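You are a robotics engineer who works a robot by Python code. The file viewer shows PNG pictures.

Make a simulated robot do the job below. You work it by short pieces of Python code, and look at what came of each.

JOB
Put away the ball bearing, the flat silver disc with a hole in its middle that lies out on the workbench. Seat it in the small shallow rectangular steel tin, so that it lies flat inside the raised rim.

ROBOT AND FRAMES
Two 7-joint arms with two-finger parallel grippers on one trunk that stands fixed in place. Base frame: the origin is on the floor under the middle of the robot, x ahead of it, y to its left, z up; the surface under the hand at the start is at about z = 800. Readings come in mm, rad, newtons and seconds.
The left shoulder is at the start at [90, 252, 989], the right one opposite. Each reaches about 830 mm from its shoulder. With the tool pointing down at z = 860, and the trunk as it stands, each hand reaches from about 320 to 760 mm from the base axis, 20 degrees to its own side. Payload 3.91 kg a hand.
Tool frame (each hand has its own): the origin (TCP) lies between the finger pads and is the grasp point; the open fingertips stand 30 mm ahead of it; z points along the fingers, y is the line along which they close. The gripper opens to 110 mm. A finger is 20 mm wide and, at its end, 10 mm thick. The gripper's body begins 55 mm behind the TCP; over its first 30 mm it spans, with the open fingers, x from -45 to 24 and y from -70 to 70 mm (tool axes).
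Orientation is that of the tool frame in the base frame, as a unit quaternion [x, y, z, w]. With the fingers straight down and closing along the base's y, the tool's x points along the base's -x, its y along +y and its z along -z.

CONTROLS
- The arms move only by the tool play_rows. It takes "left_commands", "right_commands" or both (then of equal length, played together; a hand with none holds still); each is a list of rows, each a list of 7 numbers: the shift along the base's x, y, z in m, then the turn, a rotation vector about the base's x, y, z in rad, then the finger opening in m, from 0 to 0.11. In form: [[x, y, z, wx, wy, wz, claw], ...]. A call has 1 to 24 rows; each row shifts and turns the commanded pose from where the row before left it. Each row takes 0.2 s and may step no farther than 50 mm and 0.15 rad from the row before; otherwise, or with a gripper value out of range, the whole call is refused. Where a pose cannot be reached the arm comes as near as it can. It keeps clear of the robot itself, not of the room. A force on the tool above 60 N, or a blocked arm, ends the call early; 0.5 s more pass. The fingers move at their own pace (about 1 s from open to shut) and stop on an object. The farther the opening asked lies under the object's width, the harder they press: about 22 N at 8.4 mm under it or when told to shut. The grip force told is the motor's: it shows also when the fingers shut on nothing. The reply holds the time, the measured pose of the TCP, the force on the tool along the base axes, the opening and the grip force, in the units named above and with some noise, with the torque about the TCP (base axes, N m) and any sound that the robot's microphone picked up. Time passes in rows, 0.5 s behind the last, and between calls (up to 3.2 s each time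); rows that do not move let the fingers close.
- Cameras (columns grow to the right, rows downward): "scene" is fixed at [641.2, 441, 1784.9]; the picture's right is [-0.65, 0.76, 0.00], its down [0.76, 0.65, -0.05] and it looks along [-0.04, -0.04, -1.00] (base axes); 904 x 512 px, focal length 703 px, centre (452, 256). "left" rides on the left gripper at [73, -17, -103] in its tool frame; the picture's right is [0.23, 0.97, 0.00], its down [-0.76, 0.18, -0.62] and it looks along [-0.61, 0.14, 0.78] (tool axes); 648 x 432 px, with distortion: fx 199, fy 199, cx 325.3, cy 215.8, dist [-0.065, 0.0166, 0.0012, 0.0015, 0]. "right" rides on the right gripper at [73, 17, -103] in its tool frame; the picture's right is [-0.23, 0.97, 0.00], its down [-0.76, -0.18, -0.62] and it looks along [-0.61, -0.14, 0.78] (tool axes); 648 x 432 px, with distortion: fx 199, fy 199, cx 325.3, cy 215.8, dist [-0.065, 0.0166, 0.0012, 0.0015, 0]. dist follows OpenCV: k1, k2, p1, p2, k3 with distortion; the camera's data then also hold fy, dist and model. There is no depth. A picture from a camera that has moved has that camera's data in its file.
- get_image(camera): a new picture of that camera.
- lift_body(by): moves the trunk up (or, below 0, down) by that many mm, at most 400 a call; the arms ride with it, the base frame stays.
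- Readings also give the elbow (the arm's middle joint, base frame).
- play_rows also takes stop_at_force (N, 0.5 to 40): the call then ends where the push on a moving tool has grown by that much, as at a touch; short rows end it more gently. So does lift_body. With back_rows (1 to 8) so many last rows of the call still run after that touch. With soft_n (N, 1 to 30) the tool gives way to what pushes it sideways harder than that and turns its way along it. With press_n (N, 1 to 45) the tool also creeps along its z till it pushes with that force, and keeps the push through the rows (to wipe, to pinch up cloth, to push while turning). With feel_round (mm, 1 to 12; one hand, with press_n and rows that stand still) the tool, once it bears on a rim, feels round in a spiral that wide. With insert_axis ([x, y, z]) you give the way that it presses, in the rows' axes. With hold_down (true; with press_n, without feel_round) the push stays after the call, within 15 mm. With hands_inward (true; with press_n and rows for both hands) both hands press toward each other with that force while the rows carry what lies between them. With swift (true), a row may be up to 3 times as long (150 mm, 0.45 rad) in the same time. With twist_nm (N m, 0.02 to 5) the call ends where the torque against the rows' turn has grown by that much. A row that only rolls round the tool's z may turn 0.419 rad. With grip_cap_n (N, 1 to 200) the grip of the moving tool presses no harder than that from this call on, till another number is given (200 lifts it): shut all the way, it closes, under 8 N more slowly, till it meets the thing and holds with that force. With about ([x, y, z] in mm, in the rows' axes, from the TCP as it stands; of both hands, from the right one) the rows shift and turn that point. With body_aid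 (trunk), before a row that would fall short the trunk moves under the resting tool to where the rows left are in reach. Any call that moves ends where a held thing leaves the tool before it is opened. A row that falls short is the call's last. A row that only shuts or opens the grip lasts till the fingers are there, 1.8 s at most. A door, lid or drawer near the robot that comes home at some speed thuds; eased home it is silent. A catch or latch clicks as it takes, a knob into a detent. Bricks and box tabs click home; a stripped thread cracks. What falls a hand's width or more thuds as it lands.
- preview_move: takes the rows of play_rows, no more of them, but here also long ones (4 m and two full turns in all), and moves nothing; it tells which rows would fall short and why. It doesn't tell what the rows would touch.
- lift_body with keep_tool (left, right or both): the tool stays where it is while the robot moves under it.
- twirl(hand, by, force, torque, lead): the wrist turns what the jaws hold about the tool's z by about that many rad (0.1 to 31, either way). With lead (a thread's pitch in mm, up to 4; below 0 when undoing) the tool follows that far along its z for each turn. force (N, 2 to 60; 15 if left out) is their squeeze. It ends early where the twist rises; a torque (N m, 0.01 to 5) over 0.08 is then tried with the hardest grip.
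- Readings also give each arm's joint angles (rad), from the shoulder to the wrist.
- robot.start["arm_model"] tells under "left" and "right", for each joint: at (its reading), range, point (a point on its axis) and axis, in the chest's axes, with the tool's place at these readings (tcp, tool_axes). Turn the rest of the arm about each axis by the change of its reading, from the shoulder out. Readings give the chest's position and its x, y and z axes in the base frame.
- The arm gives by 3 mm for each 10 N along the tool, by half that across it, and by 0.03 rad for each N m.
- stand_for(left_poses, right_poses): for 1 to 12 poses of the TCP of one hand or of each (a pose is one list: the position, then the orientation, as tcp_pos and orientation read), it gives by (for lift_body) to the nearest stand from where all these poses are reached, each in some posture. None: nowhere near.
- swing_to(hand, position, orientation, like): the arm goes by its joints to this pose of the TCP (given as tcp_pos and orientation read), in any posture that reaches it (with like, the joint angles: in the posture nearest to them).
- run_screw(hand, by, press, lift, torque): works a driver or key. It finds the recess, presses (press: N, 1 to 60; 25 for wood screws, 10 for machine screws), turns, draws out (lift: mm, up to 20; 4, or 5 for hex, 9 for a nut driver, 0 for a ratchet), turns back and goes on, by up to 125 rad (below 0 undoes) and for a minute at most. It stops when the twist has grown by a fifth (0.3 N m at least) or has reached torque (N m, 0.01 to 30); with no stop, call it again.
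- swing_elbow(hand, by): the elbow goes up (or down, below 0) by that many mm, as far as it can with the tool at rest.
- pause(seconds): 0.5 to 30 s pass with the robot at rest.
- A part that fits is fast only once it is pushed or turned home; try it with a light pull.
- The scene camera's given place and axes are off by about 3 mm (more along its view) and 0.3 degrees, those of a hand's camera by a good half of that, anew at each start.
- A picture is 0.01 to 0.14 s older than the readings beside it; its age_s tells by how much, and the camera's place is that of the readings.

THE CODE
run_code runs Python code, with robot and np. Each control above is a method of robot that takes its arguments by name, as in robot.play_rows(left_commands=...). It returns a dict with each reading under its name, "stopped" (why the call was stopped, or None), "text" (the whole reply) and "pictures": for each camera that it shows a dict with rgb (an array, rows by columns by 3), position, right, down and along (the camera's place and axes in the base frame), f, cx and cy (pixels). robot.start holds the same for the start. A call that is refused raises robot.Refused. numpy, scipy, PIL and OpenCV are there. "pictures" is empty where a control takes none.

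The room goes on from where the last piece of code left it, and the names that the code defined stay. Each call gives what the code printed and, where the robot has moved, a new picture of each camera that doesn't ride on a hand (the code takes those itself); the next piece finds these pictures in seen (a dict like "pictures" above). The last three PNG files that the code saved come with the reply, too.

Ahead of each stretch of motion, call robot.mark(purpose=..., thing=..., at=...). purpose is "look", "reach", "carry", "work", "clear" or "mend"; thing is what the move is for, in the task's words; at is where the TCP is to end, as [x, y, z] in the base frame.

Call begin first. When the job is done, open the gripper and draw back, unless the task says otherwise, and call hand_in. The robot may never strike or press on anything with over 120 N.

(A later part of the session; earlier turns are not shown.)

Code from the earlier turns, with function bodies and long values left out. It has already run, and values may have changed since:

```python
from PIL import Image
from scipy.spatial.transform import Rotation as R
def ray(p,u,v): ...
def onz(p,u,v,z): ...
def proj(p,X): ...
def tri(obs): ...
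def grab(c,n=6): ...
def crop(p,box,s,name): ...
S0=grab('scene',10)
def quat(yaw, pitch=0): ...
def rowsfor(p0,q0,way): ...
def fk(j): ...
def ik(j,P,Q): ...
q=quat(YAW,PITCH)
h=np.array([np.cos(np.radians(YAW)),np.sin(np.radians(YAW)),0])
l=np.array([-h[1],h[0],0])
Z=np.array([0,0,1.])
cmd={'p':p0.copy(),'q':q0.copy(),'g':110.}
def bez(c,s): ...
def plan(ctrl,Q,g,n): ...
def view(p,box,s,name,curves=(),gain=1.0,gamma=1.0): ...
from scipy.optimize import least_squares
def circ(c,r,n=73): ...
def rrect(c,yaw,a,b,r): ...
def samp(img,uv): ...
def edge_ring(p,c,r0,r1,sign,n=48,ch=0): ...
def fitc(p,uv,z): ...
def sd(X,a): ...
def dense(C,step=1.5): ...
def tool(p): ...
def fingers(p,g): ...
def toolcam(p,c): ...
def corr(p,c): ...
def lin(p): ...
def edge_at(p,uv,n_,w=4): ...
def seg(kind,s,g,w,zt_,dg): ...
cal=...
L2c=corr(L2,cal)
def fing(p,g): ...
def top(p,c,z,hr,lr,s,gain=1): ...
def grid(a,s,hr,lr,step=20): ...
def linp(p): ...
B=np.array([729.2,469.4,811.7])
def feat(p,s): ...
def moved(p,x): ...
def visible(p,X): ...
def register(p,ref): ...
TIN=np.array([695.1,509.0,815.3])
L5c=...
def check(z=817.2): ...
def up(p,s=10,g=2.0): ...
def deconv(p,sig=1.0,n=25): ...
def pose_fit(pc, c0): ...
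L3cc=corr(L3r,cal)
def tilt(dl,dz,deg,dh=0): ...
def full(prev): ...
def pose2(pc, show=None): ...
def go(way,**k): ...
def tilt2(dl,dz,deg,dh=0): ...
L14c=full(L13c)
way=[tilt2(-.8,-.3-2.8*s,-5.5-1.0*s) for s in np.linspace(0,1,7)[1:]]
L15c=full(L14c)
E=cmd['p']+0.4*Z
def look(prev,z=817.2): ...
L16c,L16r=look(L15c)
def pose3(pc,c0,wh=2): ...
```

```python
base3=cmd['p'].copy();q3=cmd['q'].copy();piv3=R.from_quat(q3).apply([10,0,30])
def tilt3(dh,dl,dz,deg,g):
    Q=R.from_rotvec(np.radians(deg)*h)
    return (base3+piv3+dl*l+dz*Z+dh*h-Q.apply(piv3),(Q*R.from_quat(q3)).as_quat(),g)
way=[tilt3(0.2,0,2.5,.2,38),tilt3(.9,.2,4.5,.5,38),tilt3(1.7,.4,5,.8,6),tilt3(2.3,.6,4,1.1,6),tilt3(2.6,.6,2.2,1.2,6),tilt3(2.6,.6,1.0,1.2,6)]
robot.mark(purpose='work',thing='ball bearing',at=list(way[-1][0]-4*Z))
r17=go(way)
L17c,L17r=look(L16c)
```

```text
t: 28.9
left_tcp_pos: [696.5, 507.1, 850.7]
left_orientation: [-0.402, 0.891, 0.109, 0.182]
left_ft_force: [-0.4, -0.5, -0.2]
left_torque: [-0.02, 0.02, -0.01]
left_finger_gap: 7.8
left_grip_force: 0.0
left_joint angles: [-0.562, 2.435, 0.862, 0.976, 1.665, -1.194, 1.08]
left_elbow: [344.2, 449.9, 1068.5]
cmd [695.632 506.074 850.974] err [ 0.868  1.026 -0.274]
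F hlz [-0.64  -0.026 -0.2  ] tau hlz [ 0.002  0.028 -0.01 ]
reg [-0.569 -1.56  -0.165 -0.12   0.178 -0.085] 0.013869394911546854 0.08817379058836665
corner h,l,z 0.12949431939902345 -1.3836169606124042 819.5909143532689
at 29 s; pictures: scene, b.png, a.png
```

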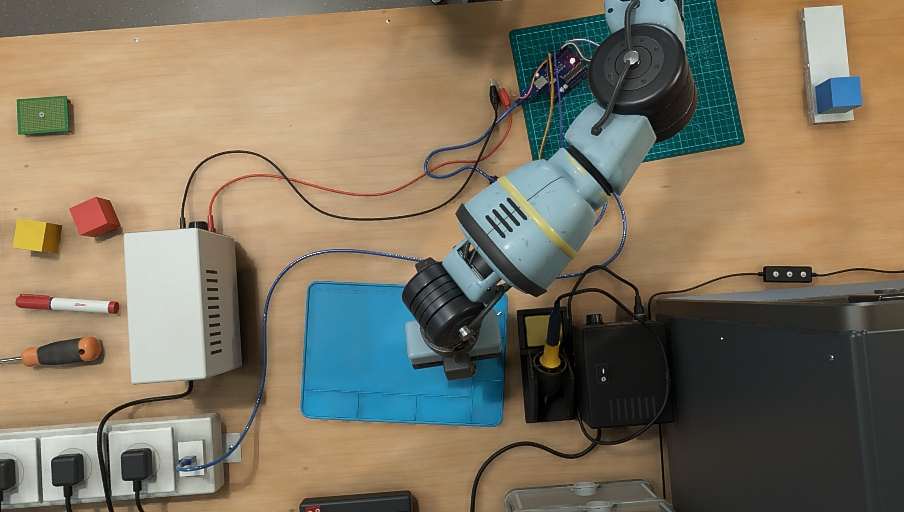

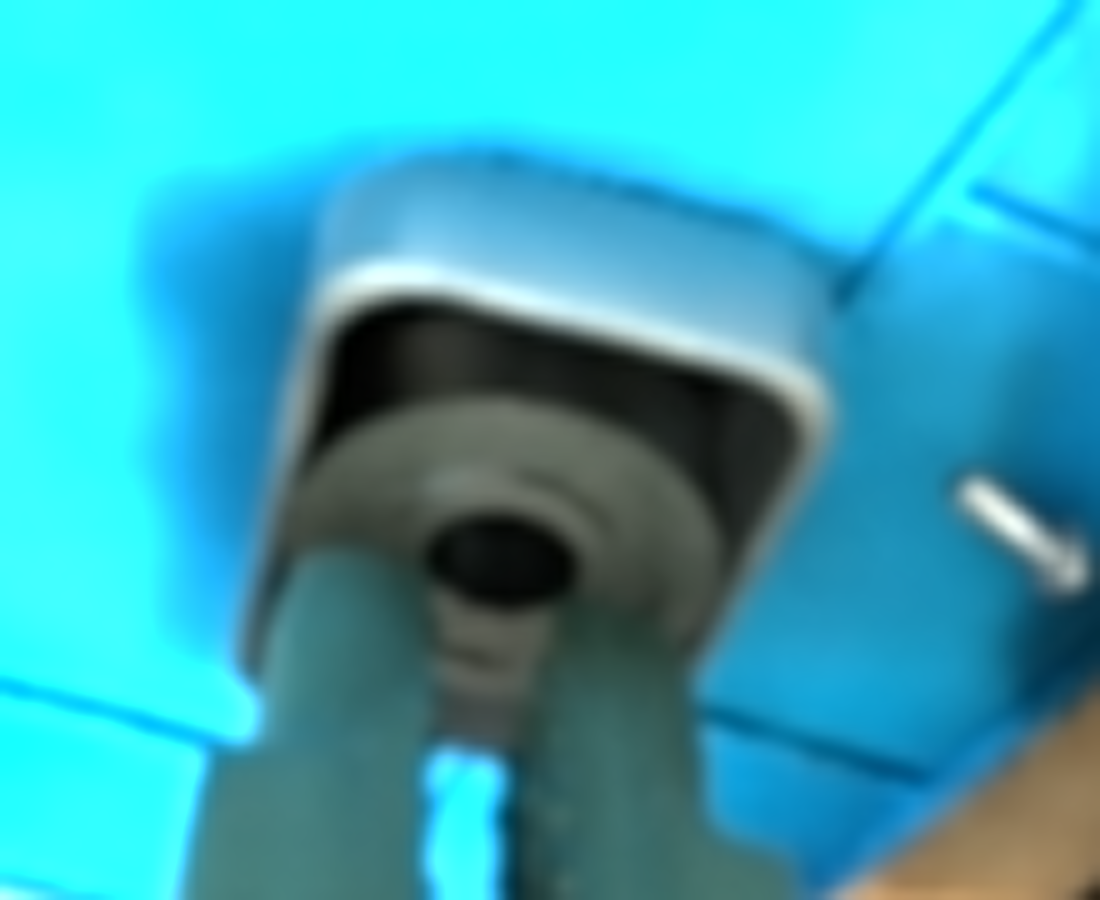

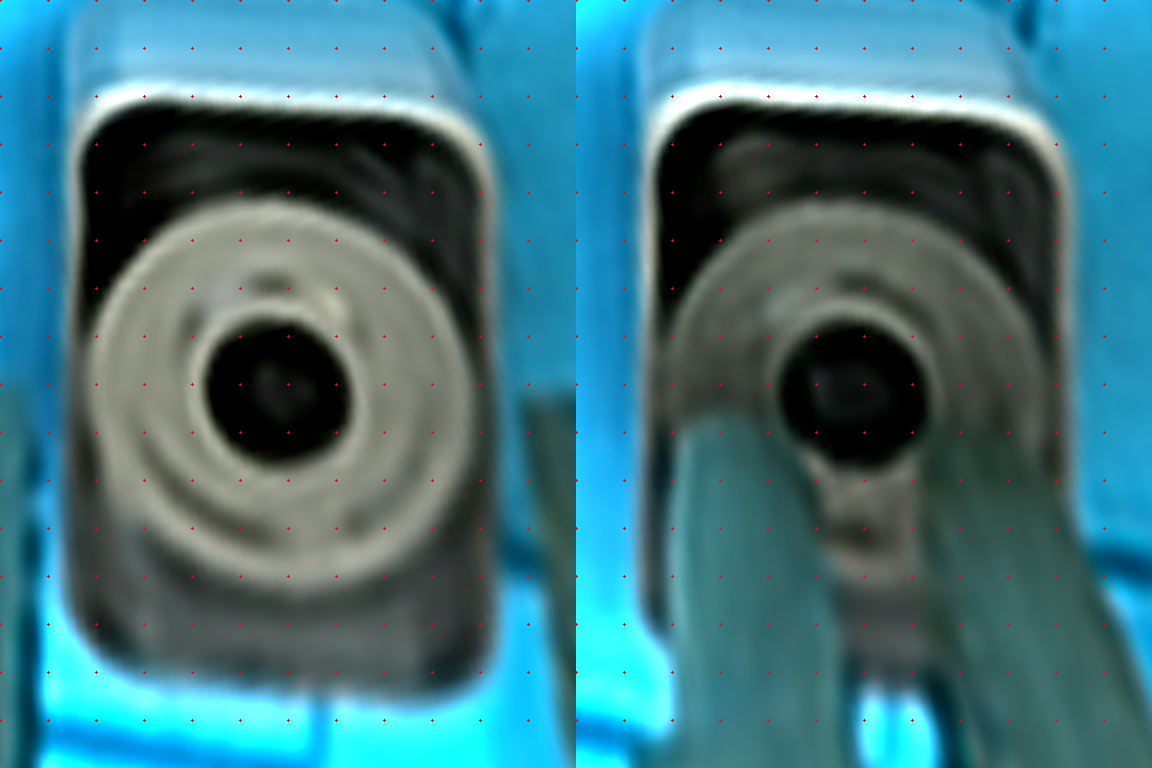

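```python
way=[tilt3(2.6,.7,dz,1.2,6) for dz in np.arange(0.2,-7.5,-0.8)]
robot.mark(purpose='work',thing='ball bearing',at=list(way[-1][0]))
r18=go(way,stop_at_force=7)
L18c,L18r=look(L17c)
```

```text
t: 31.3
left_tcp_pos: [696.5, 505.1, 848.4]
left_orientation: [-0.4, 0.891, 0.109, 0.183]
left_ft_force: [0.3, 0.3, 2.5]
left_torque: [0.06, 0.02, 0.02]
left_finger_gap: 6.3
left_grip_force: 0.6
left_joint angles: [-0.565, 2.436, 0.86, 0.977, 1.663, -1.19, 1.084]
left_elbow: [344.4, 448.2, 1067.0]
stopped in row 10 (left hand): the force on the tool changed by as much as was asked; the commanded pose now lies on the row's line, as far along as the tool got
cmd [695.557 506.139 842.974] err [ 0.943 -1.039  5.426]
F hlz [ 0.423 -0.03   2.5  ] tau hlz [ 0.054 -0.032  0.02 ]
reg [-0.789 -0.823  0.828 -0.147  0.257  0.06 ] 0.014293990051203055 0.0879834357795331
corner h,l,z -0.028630696293686673 -1.6901639017381773 817.5742557824949
at 31 s; pictures: scene, b.png, a.png
```

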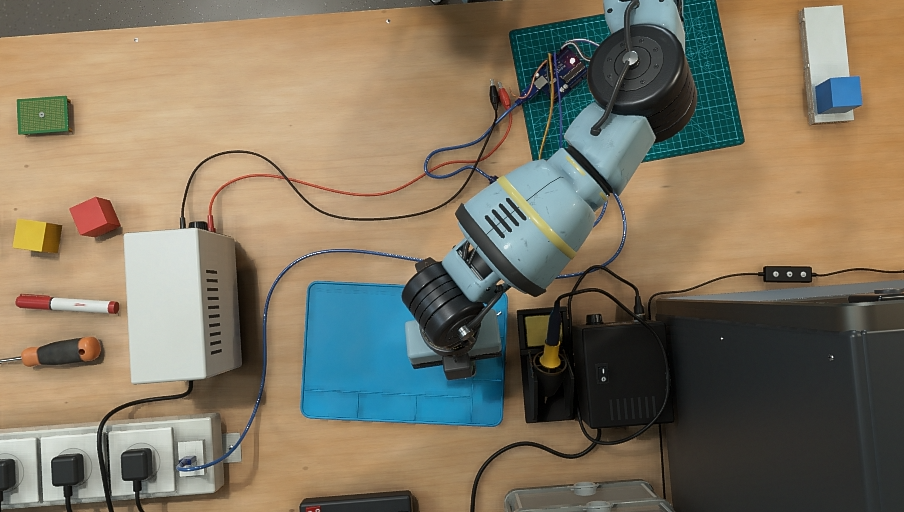

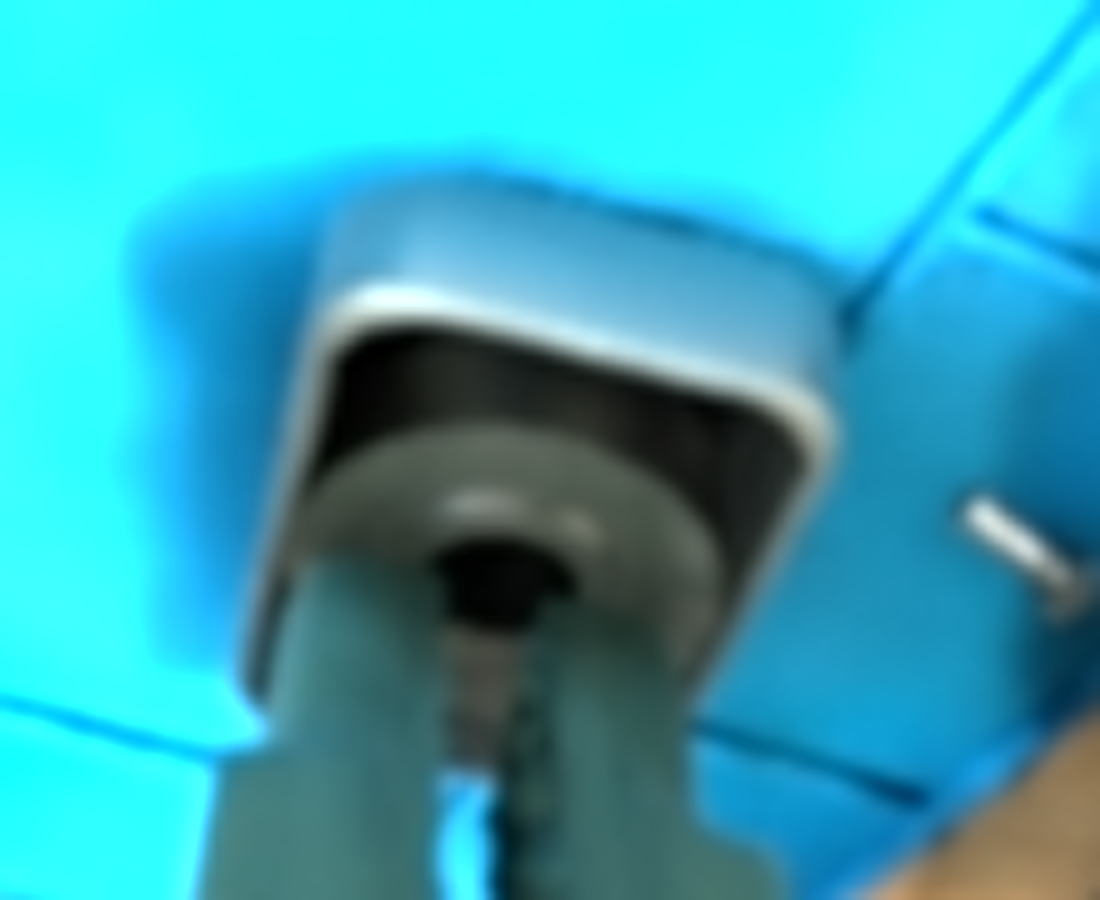

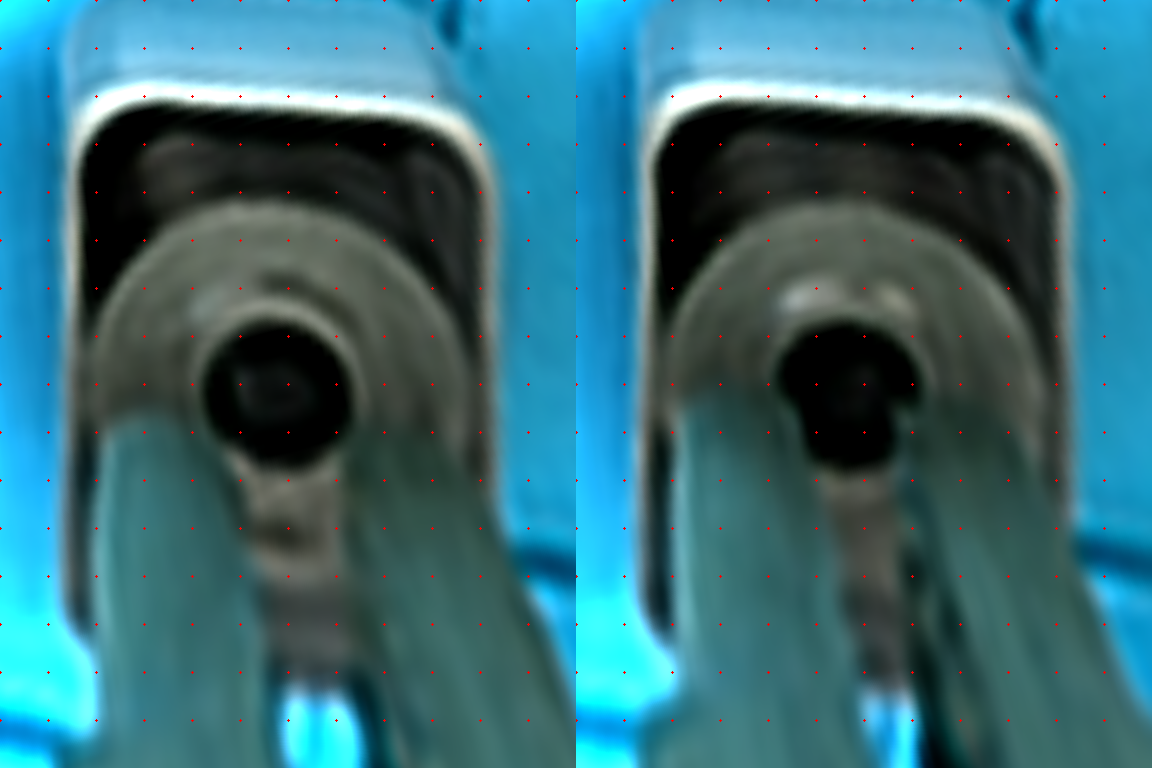

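```python
cmd['p']=np.r_[cmd['p'][:2],848.2]
E=np.array([615,395,975.])
way=plan([cmd['p']+75*Z,E+[45,45,-10],E],q,6,12)
way=[(p_,q_,6 if p_[2]<868 else (50 if p_[2]<925 else 110)) for p_,q_,g_ in way]
pv=robot.preview_move(left_commands=rowsfor(cmd['p'],cmd['q'],way));print(pv['text'])
if 'every row' in pv['text']:
    robot.mark(purpose='clear',thing='ball bearing',at=list(E))
    r19=go(way)
    S2=grab('scene',10);L19=grab('left',15)
    a=crop(S0,(404,305,510,395),7,'a.png');b=crop(S2,(404,305,510,395),7,'a.png')
    Image.fromarray(np.hstack([np.array(a),np.array(b)])).save('a.png')
    u,v=proj(corr(L19,cal),TIN)[0].astype(int)
    view(L19,(u-40,v-30,u+40,v+30),12,'b.png',gain=1.6)
    Image.fromarray(np.clip(abs(S2['avg']-S0['avg'])*3,0,255).astype(np.uint8)).save('c.png')
```

```text
every row is in reach
t: 34.2
left_tcp_pos: [616.8, 394.2, 974.6]
left_orientation: [-0.405, 0.89, 0.087, 0.191]
left_ft_force: [0.6, -0.3, 0.1]
left_torque: [0.01, -0.01, -0.04]
left_finger_gap: 109.6
left_grip_force: 0.1
left_joint angles: [-0.169, 2.365, 0.869, 1.51, 1.677, -1.435, 1.422]
left_elbow: [284.8, 468.4, 1151.3]
cmd [615. 395. 975.] err [ 1.8 -0.8 -0.4]
F hlz [ 0.167 -0.65   0.1  ] tau hlz [-0.001 -0.014 -0.04 ]
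at 34 s; pictures: scene, a.png, b.png, c.png
```

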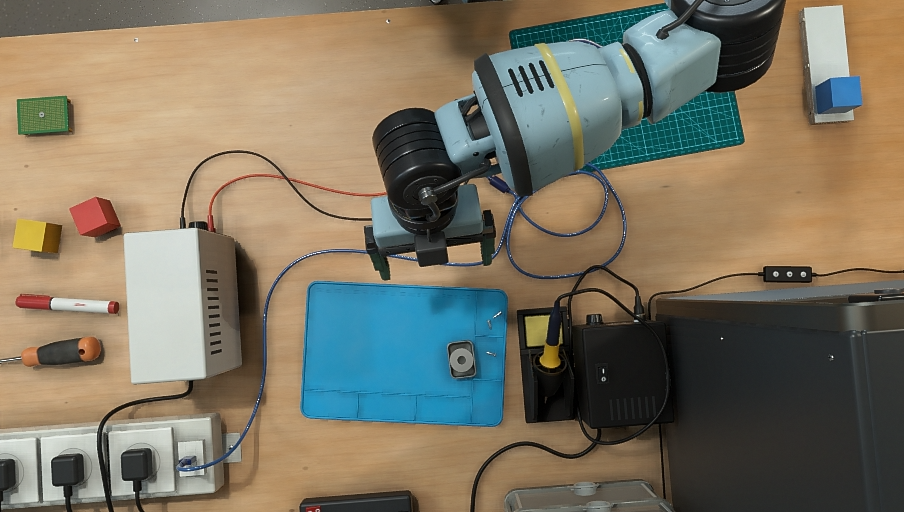

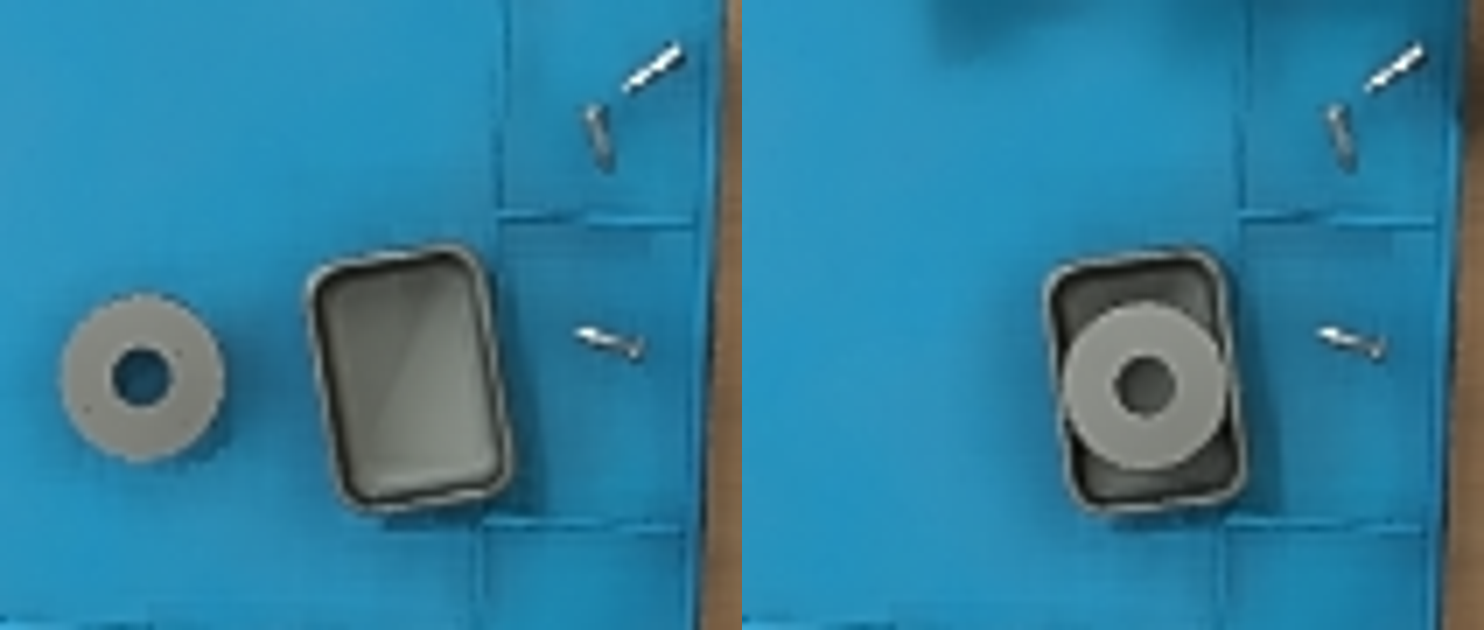

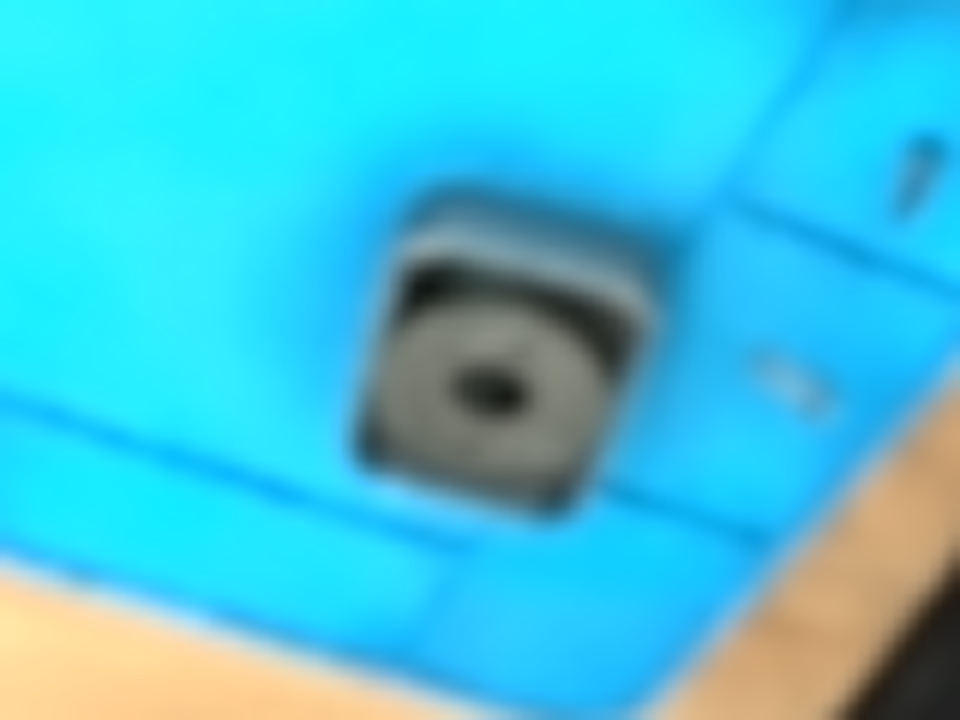

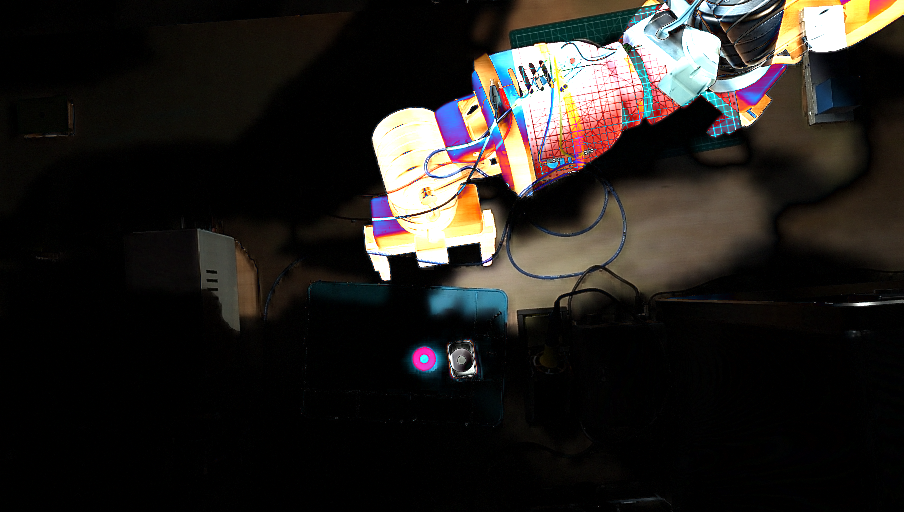

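Request:
hand_in()

```text
Handed in.
```

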